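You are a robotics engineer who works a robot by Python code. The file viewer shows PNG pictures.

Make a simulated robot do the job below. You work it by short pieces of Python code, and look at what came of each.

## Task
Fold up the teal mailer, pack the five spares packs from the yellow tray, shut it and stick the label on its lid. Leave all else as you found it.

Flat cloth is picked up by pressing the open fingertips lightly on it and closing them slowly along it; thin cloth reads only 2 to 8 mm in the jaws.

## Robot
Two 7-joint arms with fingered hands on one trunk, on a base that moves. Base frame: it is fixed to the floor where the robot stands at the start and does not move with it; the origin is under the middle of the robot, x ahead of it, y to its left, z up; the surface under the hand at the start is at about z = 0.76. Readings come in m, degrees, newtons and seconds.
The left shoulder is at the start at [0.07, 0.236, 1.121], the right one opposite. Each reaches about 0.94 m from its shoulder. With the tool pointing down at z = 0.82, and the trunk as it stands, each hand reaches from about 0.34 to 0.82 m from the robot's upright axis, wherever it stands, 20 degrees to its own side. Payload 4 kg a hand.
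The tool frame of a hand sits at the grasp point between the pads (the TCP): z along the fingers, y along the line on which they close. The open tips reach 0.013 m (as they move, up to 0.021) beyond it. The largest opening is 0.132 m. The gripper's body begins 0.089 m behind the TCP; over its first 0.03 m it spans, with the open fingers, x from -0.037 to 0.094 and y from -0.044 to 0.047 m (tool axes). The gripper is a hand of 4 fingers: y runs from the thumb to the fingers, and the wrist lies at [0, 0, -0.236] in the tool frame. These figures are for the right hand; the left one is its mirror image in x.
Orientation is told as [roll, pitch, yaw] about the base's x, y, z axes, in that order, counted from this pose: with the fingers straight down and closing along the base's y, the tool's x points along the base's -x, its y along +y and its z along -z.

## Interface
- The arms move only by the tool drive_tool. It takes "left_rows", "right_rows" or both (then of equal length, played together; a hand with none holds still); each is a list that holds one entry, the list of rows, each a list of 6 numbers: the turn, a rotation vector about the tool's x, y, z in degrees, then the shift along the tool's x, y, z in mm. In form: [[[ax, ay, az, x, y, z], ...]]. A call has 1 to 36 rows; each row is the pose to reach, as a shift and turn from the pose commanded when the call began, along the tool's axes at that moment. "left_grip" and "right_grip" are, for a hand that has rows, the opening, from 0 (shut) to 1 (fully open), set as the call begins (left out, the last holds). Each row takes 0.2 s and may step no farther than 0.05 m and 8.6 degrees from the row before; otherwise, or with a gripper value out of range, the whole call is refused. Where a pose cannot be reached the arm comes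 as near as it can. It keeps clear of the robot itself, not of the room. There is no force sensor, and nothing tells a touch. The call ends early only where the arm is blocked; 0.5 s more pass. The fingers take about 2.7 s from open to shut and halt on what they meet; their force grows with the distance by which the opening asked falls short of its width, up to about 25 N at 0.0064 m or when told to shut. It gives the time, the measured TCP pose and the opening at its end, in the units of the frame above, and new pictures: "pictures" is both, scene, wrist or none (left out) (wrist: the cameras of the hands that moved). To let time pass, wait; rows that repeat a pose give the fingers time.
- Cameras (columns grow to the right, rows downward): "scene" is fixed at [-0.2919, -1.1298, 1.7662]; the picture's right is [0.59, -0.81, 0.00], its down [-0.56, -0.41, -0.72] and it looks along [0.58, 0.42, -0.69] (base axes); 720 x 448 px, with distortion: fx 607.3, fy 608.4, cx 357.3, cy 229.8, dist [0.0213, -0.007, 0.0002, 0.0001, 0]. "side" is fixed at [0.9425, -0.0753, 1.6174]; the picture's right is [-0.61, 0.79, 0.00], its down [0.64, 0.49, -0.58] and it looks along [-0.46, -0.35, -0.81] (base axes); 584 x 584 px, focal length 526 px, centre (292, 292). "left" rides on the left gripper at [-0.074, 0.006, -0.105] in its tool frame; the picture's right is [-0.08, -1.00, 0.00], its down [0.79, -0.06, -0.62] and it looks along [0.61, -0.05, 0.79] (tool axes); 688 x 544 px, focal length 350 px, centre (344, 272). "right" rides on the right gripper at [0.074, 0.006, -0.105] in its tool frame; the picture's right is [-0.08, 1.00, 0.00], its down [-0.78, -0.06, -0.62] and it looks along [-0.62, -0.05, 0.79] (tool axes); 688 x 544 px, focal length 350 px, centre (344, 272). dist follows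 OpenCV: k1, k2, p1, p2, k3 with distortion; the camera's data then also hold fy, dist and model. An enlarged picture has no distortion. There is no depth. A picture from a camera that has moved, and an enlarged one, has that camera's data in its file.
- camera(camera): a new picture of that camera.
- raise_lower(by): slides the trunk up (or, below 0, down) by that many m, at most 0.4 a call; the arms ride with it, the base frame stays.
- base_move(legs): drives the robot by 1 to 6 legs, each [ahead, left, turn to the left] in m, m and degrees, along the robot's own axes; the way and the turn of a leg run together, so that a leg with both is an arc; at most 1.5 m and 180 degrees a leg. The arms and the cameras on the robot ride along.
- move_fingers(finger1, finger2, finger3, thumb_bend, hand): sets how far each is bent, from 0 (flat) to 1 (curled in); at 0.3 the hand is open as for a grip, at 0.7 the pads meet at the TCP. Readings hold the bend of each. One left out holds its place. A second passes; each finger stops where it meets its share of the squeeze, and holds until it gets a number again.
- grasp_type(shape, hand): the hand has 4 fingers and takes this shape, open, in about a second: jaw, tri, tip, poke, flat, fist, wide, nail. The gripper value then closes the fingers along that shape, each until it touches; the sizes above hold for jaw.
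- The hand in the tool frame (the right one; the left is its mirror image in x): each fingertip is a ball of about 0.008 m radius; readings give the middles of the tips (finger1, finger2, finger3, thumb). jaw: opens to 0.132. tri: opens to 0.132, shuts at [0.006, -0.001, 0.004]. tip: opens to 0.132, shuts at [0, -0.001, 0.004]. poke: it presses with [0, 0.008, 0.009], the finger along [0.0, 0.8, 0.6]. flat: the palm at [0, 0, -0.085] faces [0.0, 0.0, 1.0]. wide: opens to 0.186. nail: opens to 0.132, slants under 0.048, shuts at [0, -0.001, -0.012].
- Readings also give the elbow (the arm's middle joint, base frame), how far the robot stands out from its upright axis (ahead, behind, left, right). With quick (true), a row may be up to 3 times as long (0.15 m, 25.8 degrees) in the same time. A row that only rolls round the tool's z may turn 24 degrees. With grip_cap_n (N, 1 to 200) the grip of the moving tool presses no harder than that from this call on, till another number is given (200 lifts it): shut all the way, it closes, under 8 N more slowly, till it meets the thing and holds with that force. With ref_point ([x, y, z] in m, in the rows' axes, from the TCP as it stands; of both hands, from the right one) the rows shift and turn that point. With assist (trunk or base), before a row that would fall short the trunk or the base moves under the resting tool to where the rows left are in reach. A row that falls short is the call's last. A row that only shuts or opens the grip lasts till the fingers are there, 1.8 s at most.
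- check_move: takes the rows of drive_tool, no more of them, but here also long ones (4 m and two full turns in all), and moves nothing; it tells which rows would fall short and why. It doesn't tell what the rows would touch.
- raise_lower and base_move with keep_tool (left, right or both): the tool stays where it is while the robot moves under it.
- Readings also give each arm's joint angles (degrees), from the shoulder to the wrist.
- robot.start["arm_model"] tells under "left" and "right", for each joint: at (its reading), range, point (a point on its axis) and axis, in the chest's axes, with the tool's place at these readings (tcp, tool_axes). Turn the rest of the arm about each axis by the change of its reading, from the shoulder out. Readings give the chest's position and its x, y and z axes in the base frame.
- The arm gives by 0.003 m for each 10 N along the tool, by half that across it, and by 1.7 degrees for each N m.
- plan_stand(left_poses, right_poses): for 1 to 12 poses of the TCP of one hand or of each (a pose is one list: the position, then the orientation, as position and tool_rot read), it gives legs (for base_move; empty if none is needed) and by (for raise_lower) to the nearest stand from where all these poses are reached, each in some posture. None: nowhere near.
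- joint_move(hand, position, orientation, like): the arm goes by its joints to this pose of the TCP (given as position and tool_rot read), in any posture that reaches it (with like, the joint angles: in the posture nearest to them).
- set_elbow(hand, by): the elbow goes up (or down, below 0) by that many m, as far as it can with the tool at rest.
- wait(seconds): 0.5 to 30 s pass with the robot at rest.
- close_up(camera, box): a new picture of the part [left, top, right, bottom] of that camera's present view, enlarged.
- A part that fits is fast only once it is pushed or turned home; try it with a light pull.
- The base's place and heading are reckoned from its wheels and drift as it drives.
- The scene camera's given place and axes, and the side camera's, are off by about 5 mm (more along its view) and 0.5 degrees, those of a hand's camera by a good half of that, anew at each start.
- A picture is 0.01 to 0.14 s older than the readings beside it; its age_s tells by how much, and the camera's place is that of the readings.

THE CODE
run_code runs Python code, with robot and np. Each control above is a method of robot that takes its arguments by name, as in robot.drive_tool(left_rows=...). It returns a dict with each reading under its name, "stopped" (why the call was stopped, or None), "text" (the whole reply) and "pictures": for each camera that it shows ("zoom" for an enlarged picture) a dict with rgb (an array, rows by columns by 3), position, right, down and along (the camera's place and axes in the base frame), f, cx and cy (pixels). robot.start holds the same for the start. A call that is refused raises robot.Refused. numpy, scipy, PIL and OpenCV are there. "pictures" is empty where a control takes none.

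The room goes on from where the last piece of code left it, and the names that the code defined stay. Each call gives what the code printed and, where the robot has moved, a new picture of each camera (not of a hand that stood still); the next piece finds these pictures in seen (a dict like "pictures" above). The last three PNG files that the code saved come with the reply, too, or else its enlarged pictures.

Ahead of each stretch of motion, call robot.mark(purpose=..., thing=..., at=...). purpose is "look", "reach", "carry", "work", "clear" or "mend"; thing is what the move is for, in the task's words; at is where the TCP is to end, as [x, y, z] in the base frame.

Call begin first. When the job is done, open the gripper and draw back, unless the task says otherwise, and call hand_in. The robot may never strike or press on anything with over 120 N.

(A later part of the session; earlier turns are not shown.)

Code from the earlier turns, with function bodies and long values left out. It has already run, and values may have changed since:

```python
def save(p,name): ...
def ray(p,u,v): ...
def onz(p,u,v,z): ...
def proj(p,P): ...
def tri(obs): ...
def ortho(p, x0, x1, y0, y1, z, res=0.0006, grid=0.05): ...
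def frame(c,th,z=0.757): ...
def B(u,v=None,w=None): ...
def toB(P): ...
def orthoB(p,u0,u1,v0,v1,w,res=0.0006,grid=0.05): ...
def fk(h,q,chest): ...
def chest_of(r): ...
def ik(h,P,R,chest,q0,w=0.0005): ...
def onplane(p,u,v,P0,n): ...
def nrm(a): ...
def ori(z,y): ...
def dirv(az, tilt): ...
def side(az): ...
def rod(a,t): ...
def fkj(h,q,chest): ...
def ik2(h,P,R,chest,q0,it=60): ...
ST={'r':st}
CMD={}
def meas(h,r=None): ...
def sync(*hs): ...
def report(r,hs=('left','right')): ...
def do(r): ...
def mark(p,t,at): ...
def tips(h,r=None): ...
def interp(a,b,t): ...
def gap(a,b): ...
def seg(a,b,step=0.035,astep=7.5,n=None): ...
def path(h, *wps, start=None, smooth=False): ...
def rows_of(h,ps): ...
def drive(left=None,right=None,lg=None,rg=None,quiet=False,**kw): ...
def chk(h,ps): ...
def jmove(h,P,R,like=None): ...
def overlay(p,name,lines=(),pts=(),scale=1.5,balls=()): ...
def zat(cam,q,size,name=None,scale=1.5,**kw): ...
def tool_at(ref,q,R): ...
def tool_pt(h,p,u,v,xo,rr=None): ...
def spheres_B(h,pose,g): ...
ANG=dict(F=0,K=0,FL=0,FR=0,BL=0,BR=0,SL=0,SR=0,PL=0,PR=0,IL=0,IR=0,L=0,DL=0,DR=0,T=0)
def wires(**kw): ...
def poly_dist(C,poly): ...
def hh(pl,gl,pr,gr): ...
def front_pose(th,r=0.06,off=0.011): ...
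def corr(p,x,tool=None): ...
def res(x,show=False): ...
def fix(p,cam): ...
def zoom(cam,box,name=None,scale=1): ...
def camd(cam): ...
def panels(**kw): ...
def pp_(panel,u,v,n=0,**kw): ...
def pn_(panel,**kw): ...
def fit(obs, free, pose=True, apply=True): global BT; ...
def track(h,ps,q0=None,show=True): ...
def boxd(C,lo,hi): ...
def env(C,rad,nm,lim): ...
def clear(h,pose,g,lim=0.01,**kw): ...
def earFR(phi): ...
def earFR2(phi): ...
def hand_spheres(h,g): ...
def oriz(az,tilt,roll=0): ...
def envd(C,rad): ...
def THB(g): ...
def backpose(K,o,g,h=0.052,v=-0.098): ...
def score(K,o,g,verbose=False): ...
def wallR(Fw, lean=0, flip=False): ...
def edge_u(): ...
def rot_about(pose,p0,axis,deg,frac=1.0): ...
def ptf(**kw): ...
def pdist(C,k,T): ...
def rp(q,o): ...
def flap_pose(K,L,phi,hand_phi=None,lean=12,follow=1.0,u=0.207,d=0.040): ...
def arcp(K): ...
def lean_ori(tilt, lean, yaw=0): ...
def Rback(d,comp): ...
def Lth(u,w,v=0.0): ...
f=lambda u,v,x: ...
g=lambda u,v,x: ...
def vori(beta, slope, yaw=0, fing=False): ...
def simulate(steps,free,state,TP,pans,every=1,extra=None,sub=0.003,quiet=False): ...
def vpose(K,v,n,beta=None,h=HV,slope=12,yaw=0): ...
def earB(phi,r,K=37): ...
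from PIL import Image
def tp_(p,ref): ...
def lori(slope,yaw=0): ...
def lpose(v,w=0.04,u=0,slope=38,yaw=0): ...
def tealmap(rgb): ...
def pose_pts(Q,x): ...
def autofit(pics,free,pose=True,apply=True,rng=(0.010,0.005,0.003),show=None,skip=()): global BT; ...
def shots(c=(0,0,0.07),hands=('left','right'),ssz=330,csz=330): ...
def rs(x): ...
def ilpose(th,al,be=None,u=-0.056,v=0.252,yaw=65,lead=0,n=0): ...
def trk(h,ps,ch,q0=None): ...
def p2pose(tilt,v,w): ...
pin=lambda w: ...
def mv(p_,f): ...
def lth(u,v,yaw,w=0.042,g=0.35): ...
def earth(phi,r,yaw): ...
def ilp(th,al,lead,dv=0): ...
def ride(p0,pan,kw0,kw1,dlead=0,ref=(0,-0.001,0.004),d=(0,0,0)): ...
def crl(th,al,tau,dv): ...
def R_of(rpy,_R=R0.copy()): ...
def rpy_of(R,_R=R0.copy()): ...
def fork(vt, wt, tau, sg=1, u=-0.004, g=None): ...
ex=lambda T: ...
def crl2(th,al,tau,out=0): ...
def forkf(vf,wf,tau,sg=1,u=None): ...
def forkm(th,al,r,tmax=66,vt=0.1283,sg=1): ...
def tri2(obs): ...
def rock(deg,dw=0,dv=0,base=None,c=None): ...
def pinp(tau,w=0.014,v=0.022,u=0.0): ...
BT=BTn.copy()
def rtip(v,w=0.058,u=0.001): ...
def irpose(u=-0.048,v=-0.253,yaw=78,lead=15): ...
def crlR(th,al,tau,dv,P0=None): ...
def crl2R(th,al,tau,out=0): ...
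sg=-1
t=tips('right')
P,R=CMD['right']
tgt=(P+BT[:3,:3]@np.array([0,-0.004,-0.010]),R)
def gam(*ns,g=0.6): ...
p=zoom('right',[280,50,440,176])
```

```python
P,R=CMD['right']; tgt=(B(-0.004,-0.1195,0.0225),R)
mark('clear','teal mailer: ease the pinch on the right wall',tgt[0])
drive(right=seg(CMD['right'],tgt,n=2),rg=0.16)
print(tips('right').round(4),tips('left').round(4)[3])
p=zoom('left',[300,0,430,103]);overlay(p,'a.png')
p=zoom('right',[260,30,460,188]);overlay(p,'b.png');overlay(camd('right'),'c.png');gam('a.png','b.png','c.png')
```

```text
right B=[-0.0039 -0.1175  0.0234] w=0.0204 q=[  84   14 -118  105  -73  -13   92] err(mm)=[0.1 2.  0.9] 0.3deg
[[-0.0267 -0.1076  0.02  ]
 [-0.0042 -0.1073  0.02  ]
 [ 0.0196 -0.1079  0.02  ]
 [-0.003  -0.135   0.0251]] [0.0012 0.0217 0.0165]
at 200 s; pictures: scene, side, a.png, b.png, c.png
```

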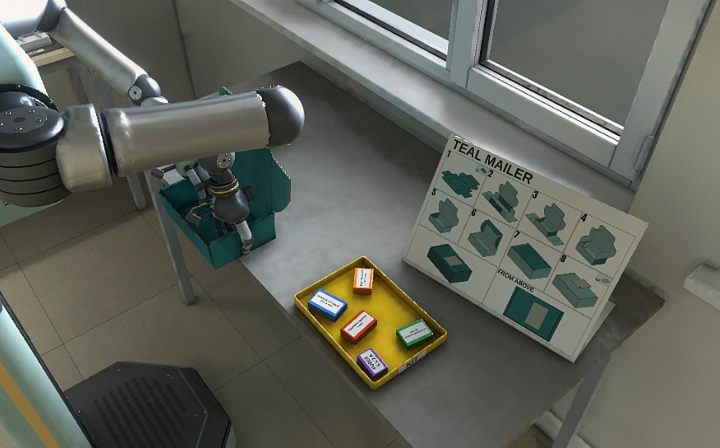

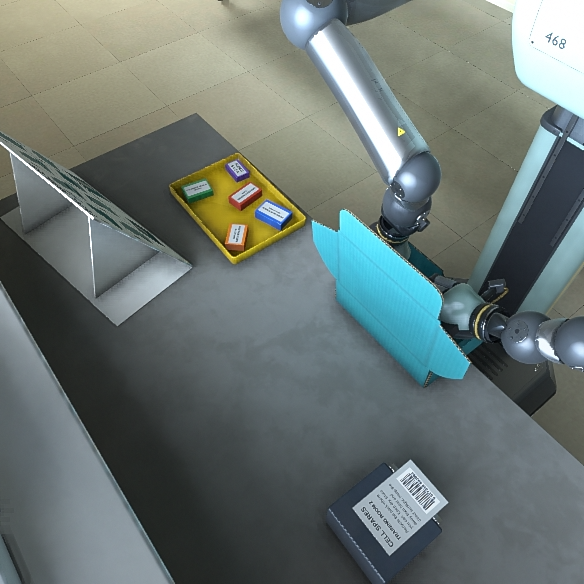

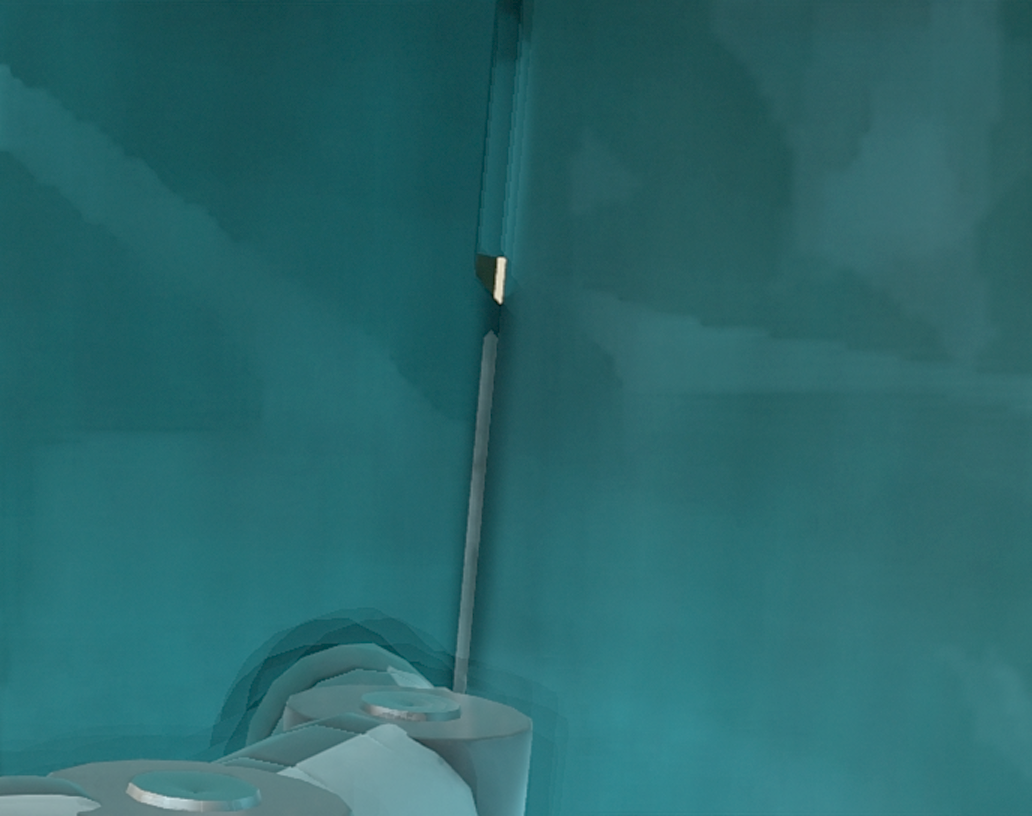

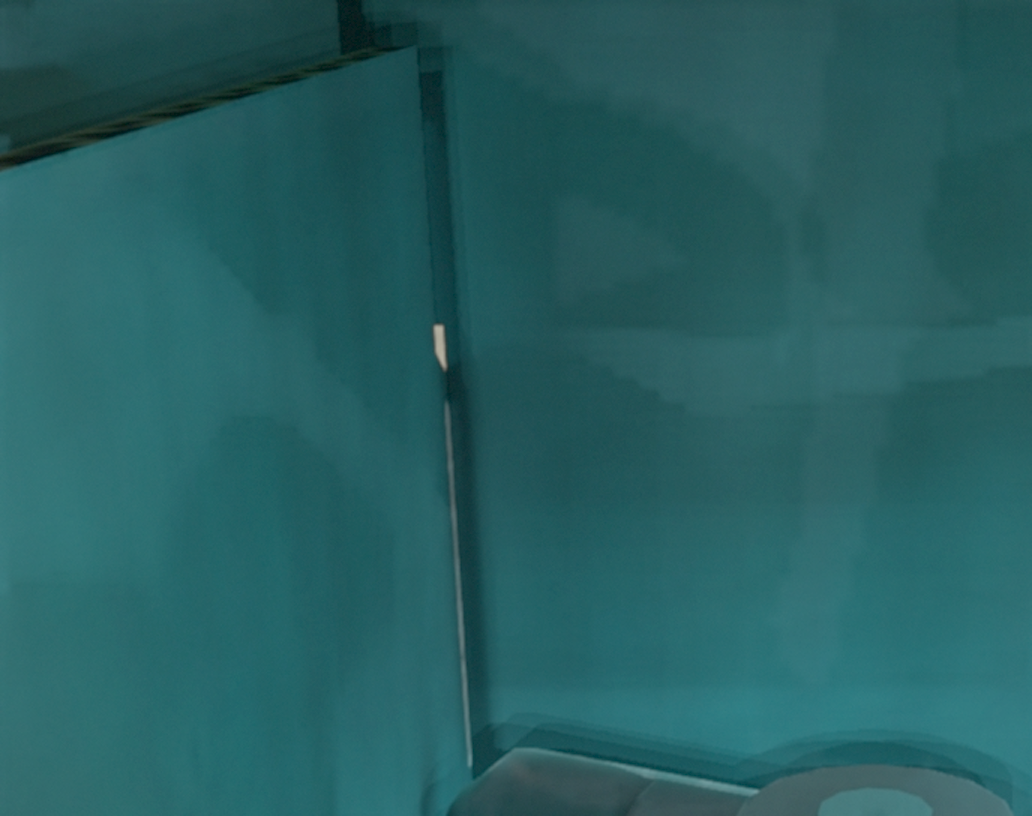

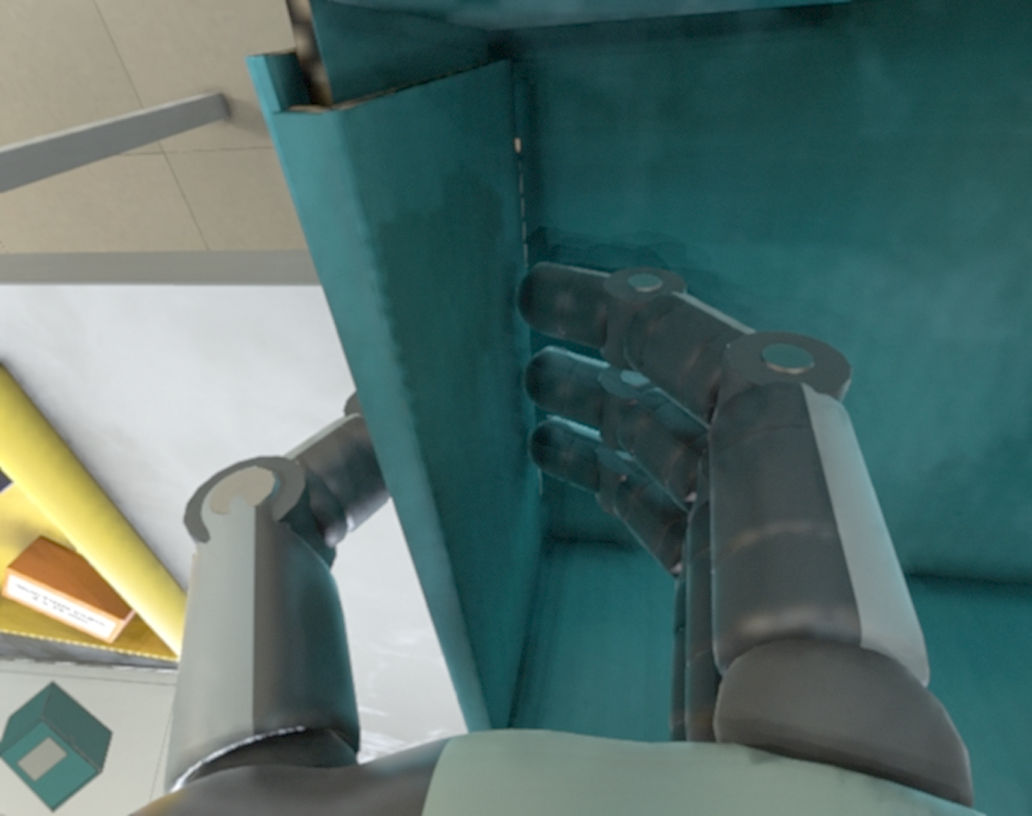

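```python
print(ST['r']['text'])
p=zat('right',(0.045,-0.117,0.008),130,'a.png')
p=zat('scene',(0,-0.12,0.05),120,'b.png')
p=zat('left',(0,-0.12,0.075),300,'c.png')
gam('a.png','b.png','c.png')
```

```text
time_s: 199.8
left_position: [0.3696, -0.2353, 0.8339]
left_tool_rot: [58.4, 0.4, 165.3]
left_gripper_width: 0.0472
left_shape: fingers
left_bend: [0.88, 0.88, 0.88, 0.24]
left_fingertips: [[-0.0231, -0.0179, -0.0224], [0.0001, -0.0166, -0.0217], [0.0226, -0.0167, -0.0215], [-0.0005, -0.0668, 0.0067]]
left_joint angles: [66.6, 50.5, -111.1, 109.6, -11.5, 12.2, 47.5]
left_elbow: [0.3771, 0.2509, 1.16]
right_position: [0.336, -0.3401, 0.7804]
right_tool_rot: [-10.1, -0.1, -14.8]
right_gripper_width: 0.0204
right_shape: jaw
right_bend: [0.7, 0.7, 0.7, 0.63]
right_fingertips: [[0.0228, 0.0104, 0.0016], [0.0003, 0.0106, 0.0016], [-0.0235, 0.0099, 0.0017], [-0.0008, -0.0175, 0.0014]]
right_joint angles: [84.3, 13.9, -117.8, 104.7, -73.2, -12.7, 91.5]
right_elbow: [0.2942, -0.5334, 1.2213]
right joints allow a turn about the tool's z of: [80.0, -270.0]
trunk travel left (down, up): [-0.749, 0.191]
robot x, y, heading: [-0.0287, -0.1436, -15.1]
stands out: [0.476, 0.288, 0.565, 0.36]
chest position: [-0.0244, -0.1428, 1.2691]
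chest axes: [[0.967, -0.2546, -0.0019], [0.2546, 0.967, -0.0014], [0.0022, 0.0009, 1.0]]
at 200 s; pictures: a.png, b.png, c.png
```

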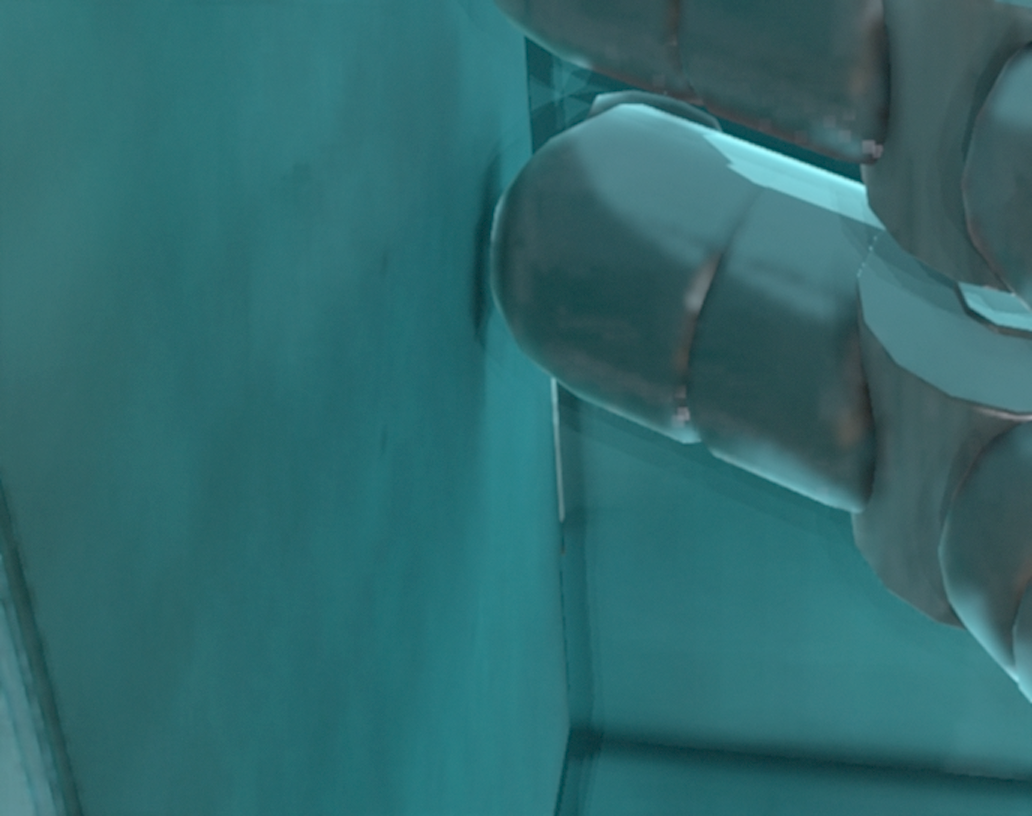

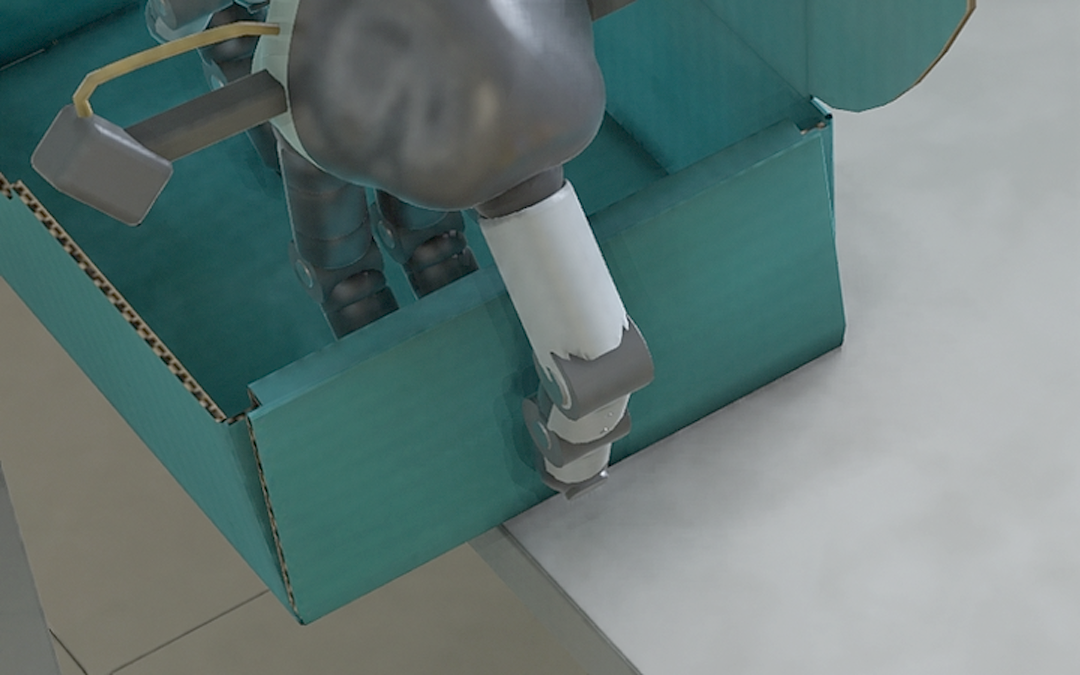

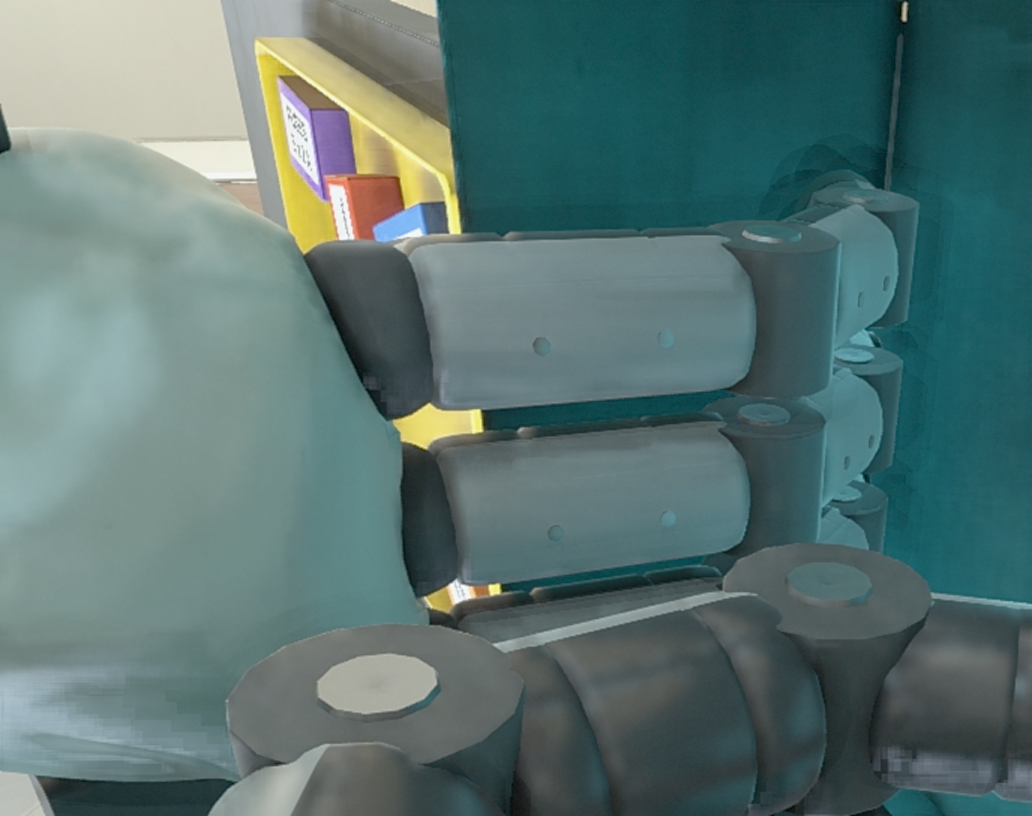

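```python
p=zat('scene',(-0.042,0.115,0.008),40,'a.png')
p=zat('right',(-0.026,-0.116,0.02),110,'b.png')
gam('a.png','b.png',g=0.5)
```

```text
at 200 s; pictures: a.png, b.png
```

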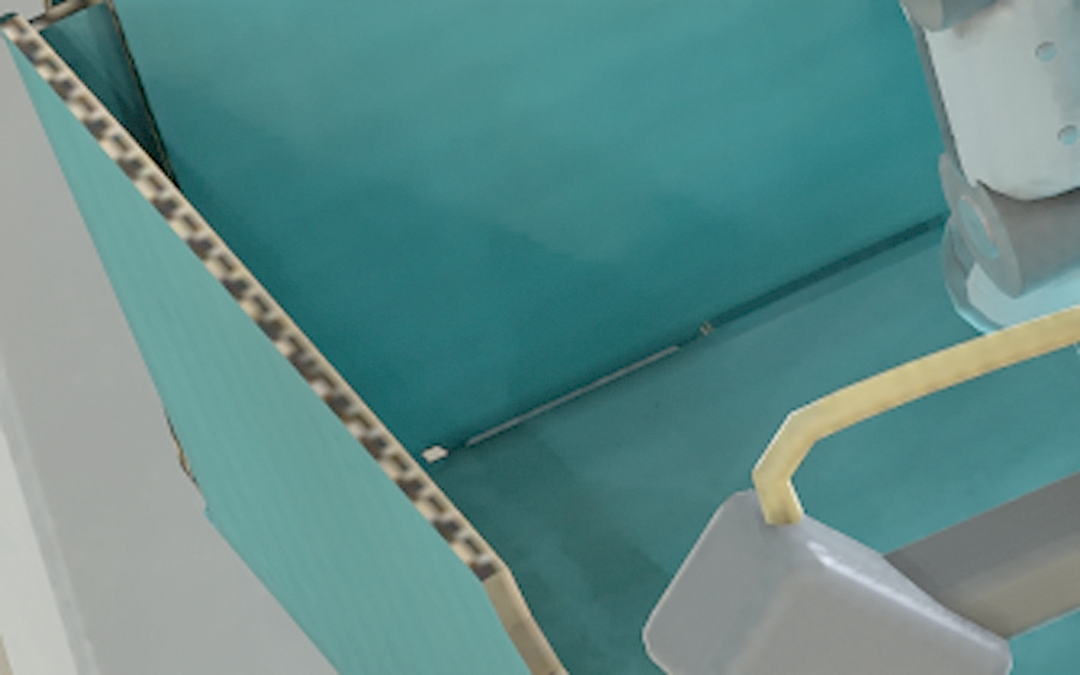

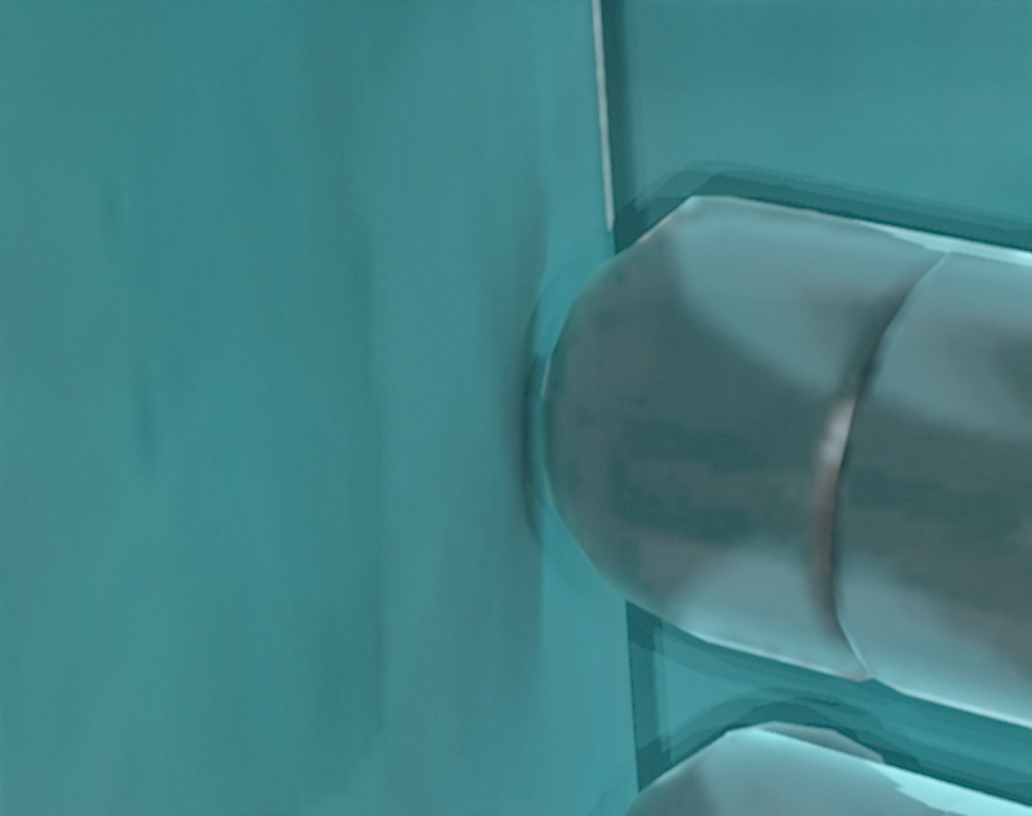

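```python
P,R=CMD['right']; tgt=(B(-0.004,-0.1175,0.025),R)
mark('clear','teal mailer: let go of the right wall',tgt[0])
drive(right=seg(CMD['right'],tgt,n=2),rg=0.28)
print(tips('right').round(4),tips('left').round(4)[3])
p=zoom('left',[300,0,430,103]);overlay(p,'a.png')
overlay(camd('right'),'c.png');gam('a.png','c.png')
```

```text
right B=[-0.0047 -0.1187  0.0247] w=0.0377 q=[  84   14 -118  105  -73  -13   92] err(mm)=[-0.7 -1.2 -0.3] 0.2deg
[[-0.0271 -0.0943  0.0158]
 [-0.0045 -0.0932  0.0155]
 [ 0.0182 -0.0939  0.015 ]
 [-0.0053 -0.1466  0.0265]] [0.0011 0.0216 0.0165]
at 201 s; pictures: scene, right, side, a.png, c.png
```

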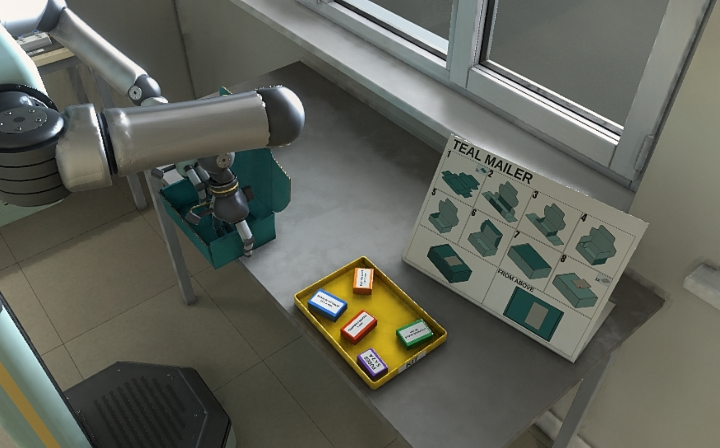

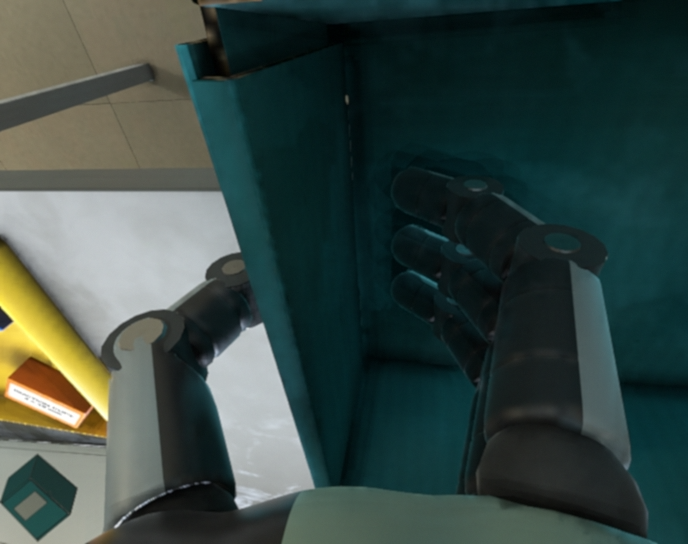

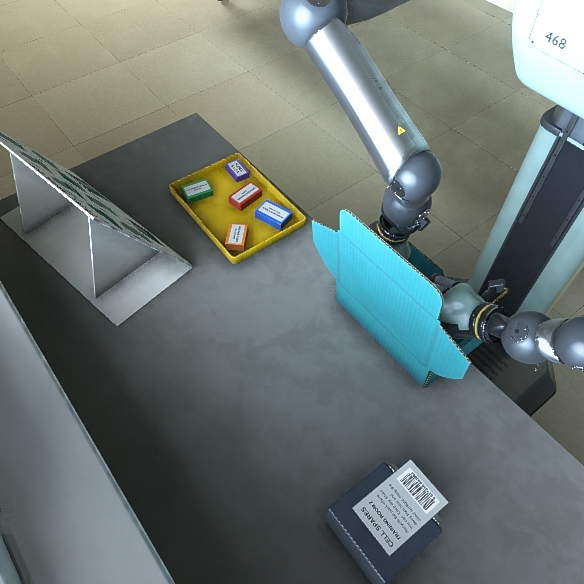

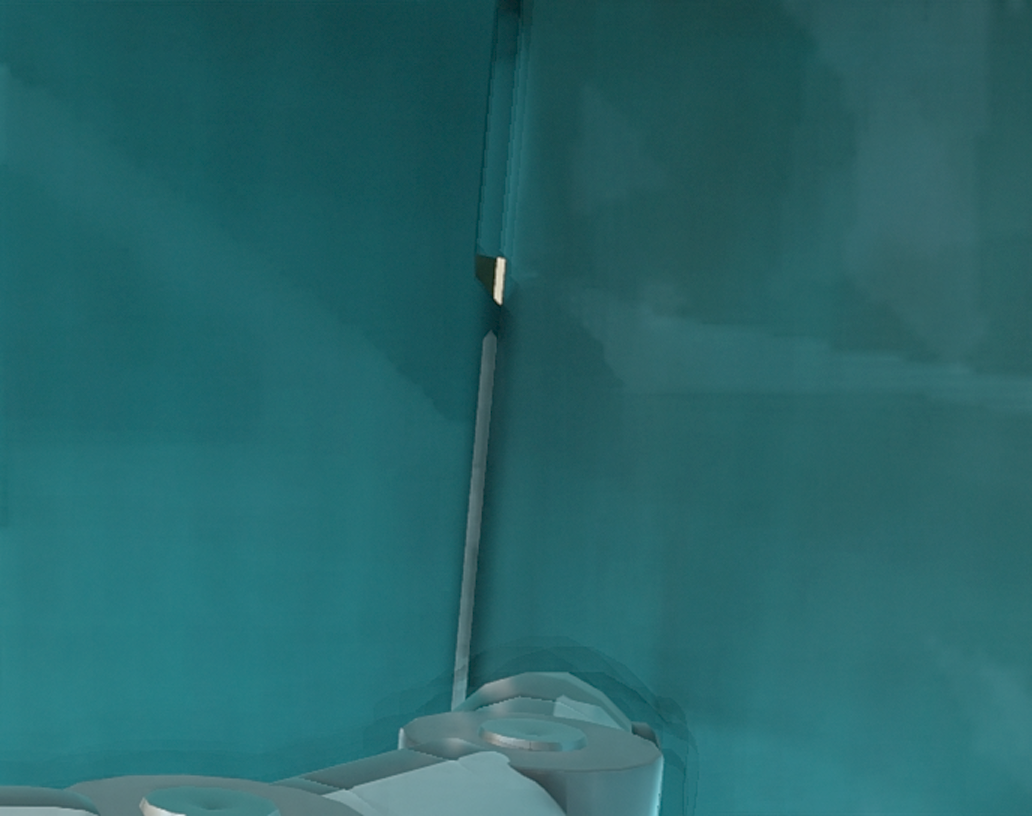

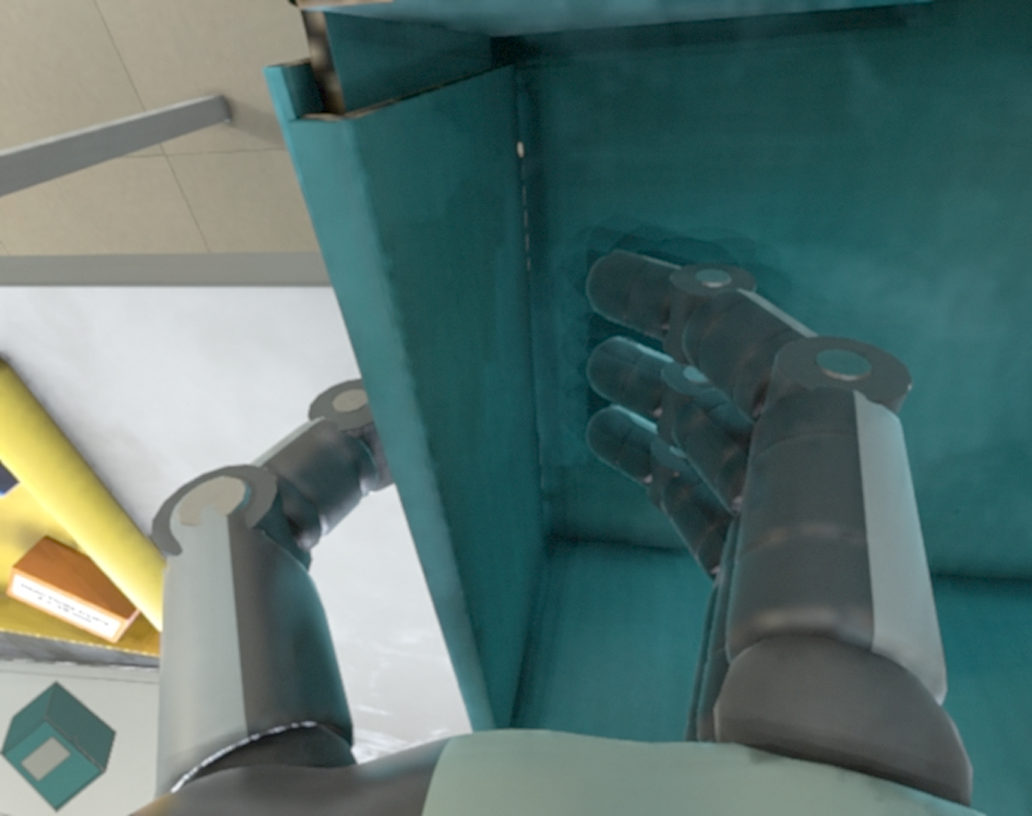

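```python
ft=np.array(ST['r']['right_fingertips']); print(ft)
def fpose(u,v,w,tau,sg,ref=(0,0.0255,0.005)):
    t=np.radians(tau); R=ori([0,-sg*np.sin(t),-np.cos(t)],[0,-sg*np.cos(t),np.sin(t)])
    return (tool_at(ref,(u,sg*v,w),R),R)
W=[fpose(-0.002,0.096,0.05,-3,sg),fpose(0.002,0.099,0.085,4,sg),fpose(0.005,0.106,0.099,9,sg),fpose(0.006,0.1145,0.097,10,sg)]
Pr=[fpose(0.006,0.1145,0.088,10,sg),fpose(0.006,0.1145,0.080,10,sg)]
ANG.update(SR=89,PR=88,IR=90)
ps=path('right',*[(a[0],a[1],0.04,8) for a in W])
for p in ps+Pr: print(toB(p[0]).round(3),clear('right',p,0.28,0.012))
o=track('right',ps+Pr); chk('right',ps+Pr)
mark('work','teal mailer: press the top of the right wall down',Pr[-1][0])
drive(right=ps+Pr)
print(tips('right').round(4),tips('left').round(4)[3])
p=zoom('left',[300,0,430,103]);overlay(p,'a.png')
p=zat('scene',(0,-0.12,0.05),120,'b.png')
gam('a.png','b.png')
```

```text
[[ 0.0224  0.0257  0.0045]
 [-0.0002  0.0268  0.0046]
 [-0.0229  0.0261  0.0052]
 [ 0.0007 -0.0277  0.0031]]
[-0.002 -0.121  0.056] IR:f3.3.00 9
[ 0.002 -0.125  0.088] PR:f1.3.00 8, IR:f1.3.00 8
[ 0.005 -0.132  0.1  ] 
[ 0.006 -0.14   0.097] SR:f1.3.00 11, PR:f1.3.00 9, IR:f1.3.00 9
[ 0.006 -0.14   0.088] FR:f1.3.00 8, BR:f3.3.00 5, SR:f1.3.00 3, PR:f1.3.00 -0, IR:f1.3.00 -0
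[ 0.006 -0.14   0.08 ] FR:f1.3.00 1, BR:f3.3.00 -2, SR:f1.3.00 -1, PR:f1.3.00 -8, IR:f1.3.00 -8
right max err 0.0 min margin 15 end q [  84.   41. -108.  118.  -63.  -11.   74.] elbow [-0.05 -0.46  0.48]
every row is in reach
right fingertips at the last pose, as now bent (base frame): [[0.324, -0.333, 0.837], [0.347, -0.339, 0.837], [0.369, -0.345, 0.837], [0.333, -0.391, 0.83]]
right B=[ 0.0051 -0.1405  0.0813] w=0.0377 q=[  89   39 -113  119  -59  -10   76] err(mm)=[-0.9 -0.1  0.8] 0.3deg
[[-0.0173 -0.1145  0.0814]
 [ 0.0047 -0.1136  0.0805]
 [ 0.028  -0.1139  0.0806]
 [ 0.0044 -0.1673  0.0735]] [0.0023 0.0186 0.0169]
at 203 s; pictures: scene, right, side, a.png, b.png
```

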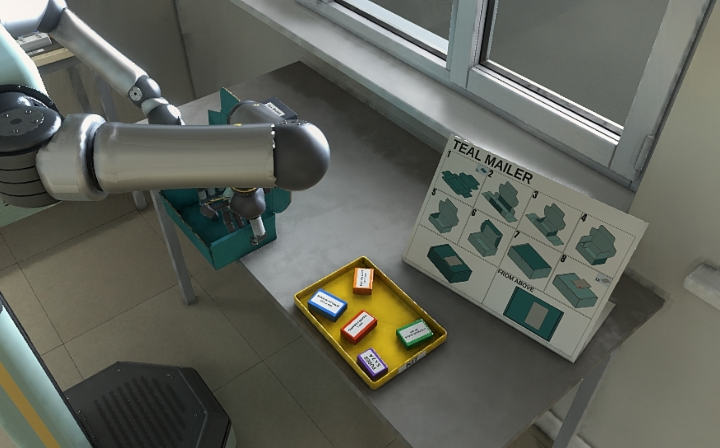

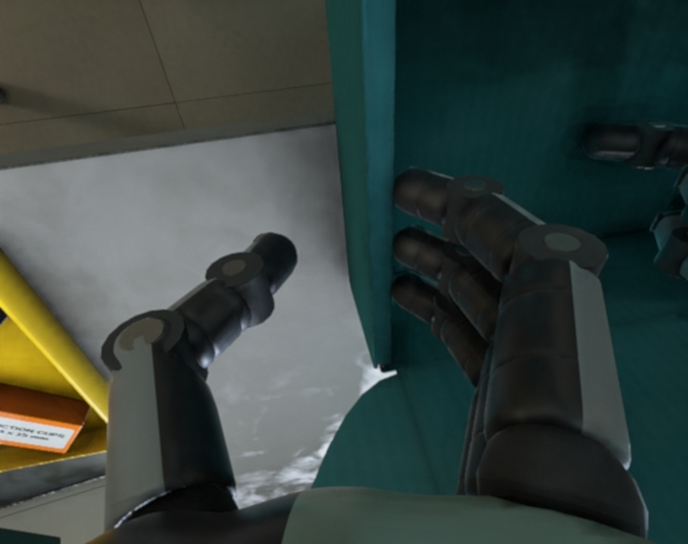

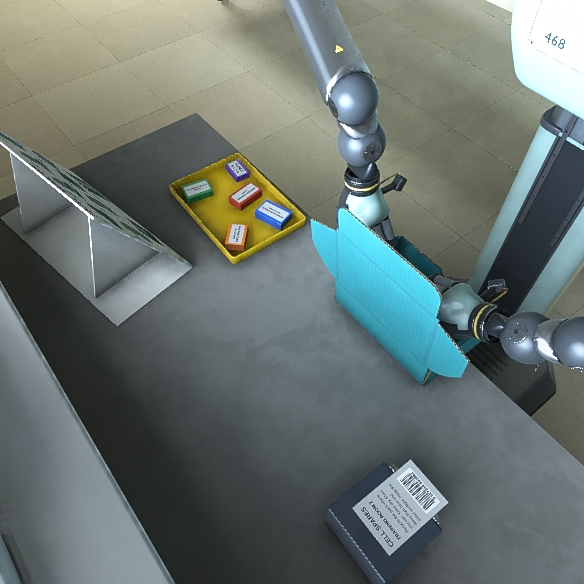

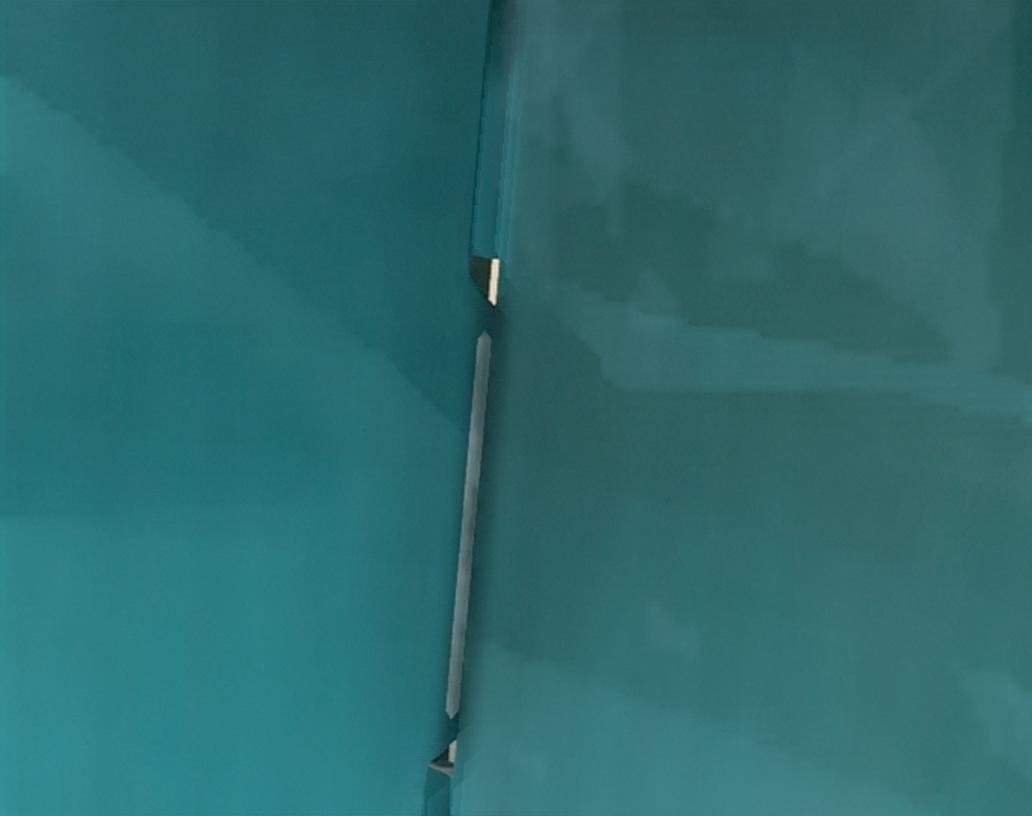

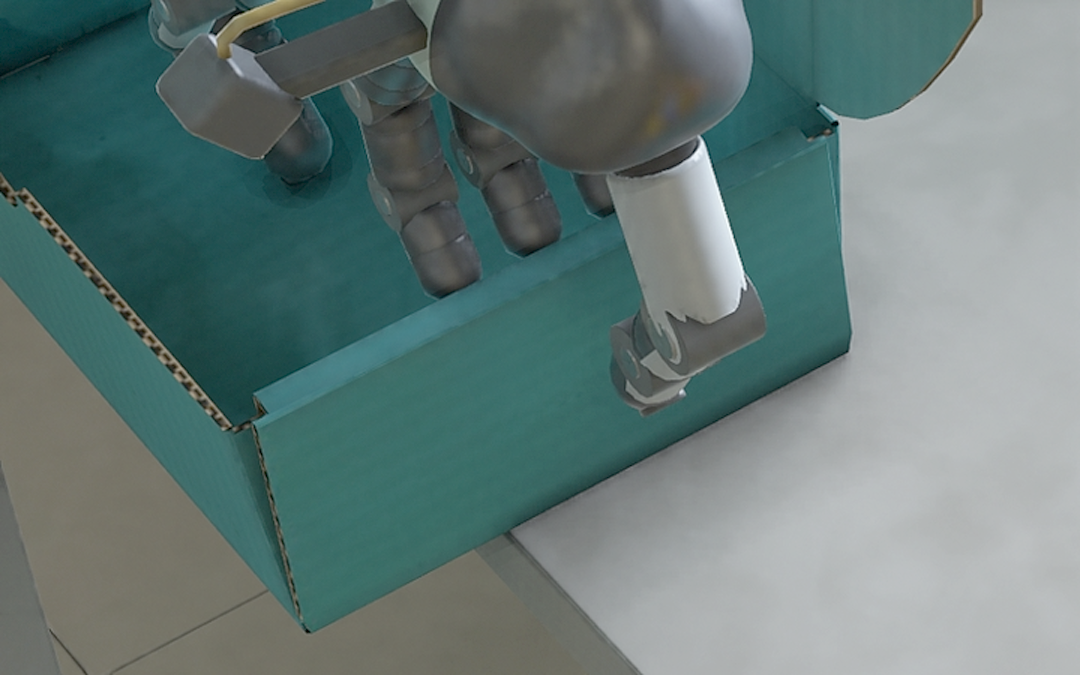

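```python
pics=shots(c=(0,0,0.07))
autofit(pics,['F','K','L','SR','DL','DR'],skip=('FR','BR','FL','BL'))
print(tips('right').round(4),tips('left').round(4)[3])
p=zat('scene',(0,-0.12,0.05),120,'a.png',lines=wires())
overlay(pics[3],'b.png',lines=wires())
p=zat('scene',(-0.075,-0.12,0.075),30,'c.png',lines=wires())
gam('a.png','b.png','c.png')
```

```text
shift [-0.2 -8.5  0.3] {'F': 85.6, 'K': 83.6, 'L': 0.2, 'SR': 89.2, 'DL': 1.4, 'DR': -3.2} n [155, 157, 25, 54] med err [0.7, 1.2, 0.5, 0.3]
[[-0.0176 -0.1059  0.0814]
 [ 0.0044 -0.1051  0.0805]
 [ 0.0277 -0.1055  0.0806]
 [ 0.0039 -0.1588  0.0735]] [0.0027 0.0271 0.0169]
at 203 s; pictures: a.png, b.png, c.png
```

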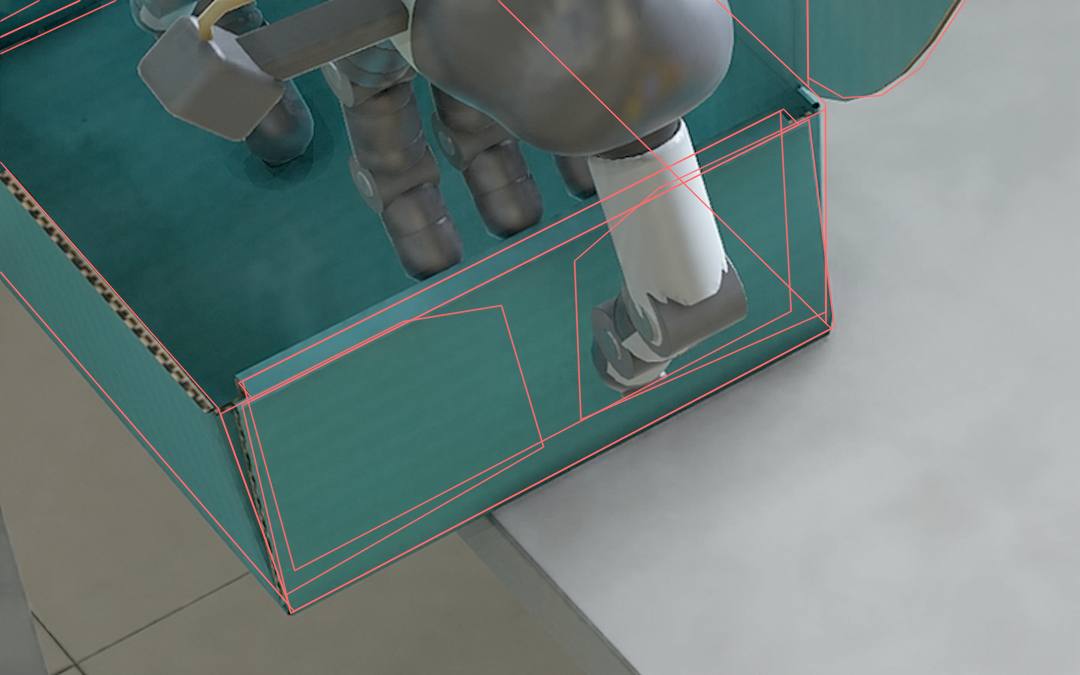

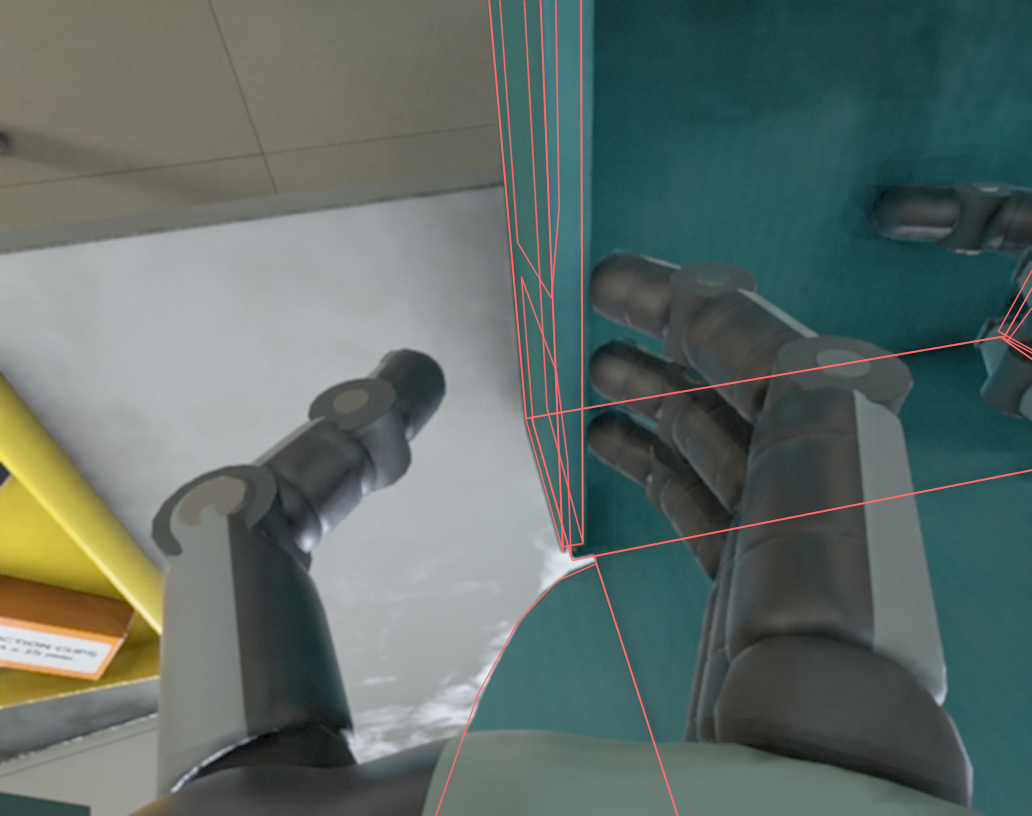

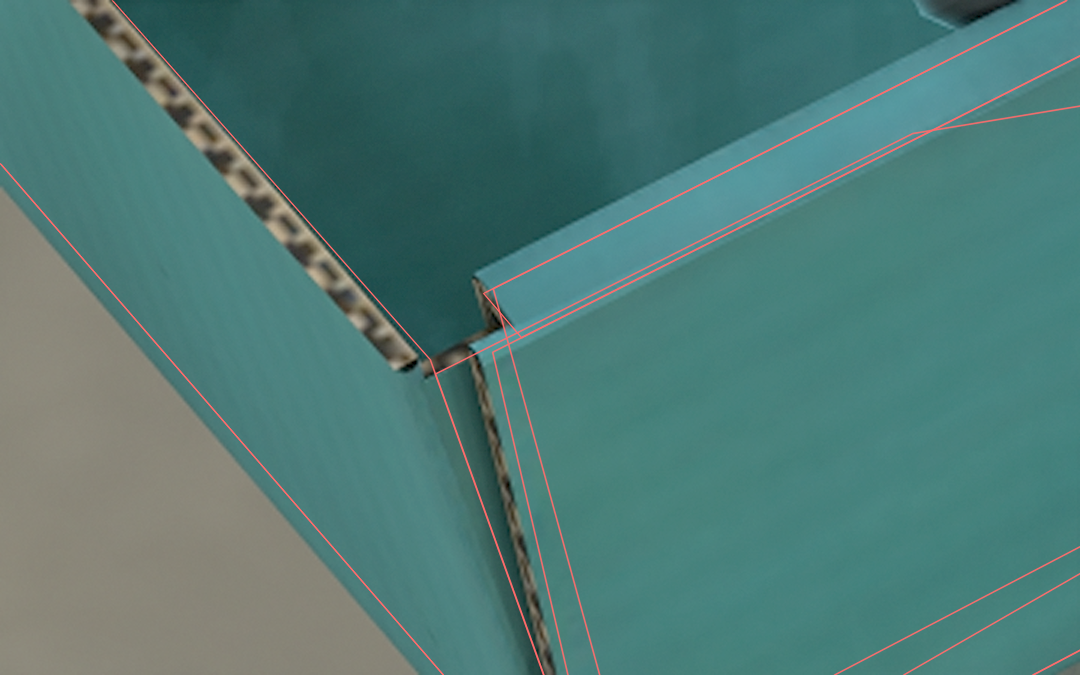

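```python
ref=(0,0.026,0.005)
W=[fpose(0.005,0.1055,0.092,10,sg,ref),fpose(0.005,0.1155,0.095,10,sg,ref),fpose(0.005,0.116,0.087,10,sg,ref),fpose(0.005,0.116,0.079,10,sg,ref)]
mark('work','teal mailer: press the top of the right wall down',W[-1][0])
drive(right=W)
print(tips('right').round(4),tips('left').round(4)[3])
p=zoom('left',[300,0,430,103]);overlay(p,'a.png')
p=zat('scene',(0,-0.12,0.05),120,'b.png')
gam('a.png','b.png')
```

```text
right B=[ 0.0053 -0.1418  0.0883] w=0.0386 q=[  89   42 -112  120  -59   -9   74] err(mm)=[0.3 0.6 8.9] 1.0deg
[[-0.0181 -0.1154  0.0892]
 [ 0.0049 -0.1149  0.088 ]
 [ 0.0282 -0.1152  0.0882]
 [ 0.0047 -0.1684  0.08  ]] [0.0026 0.0269 0.0168]
at 204 s; pictures: scene, right, side, a.png, b.png
```

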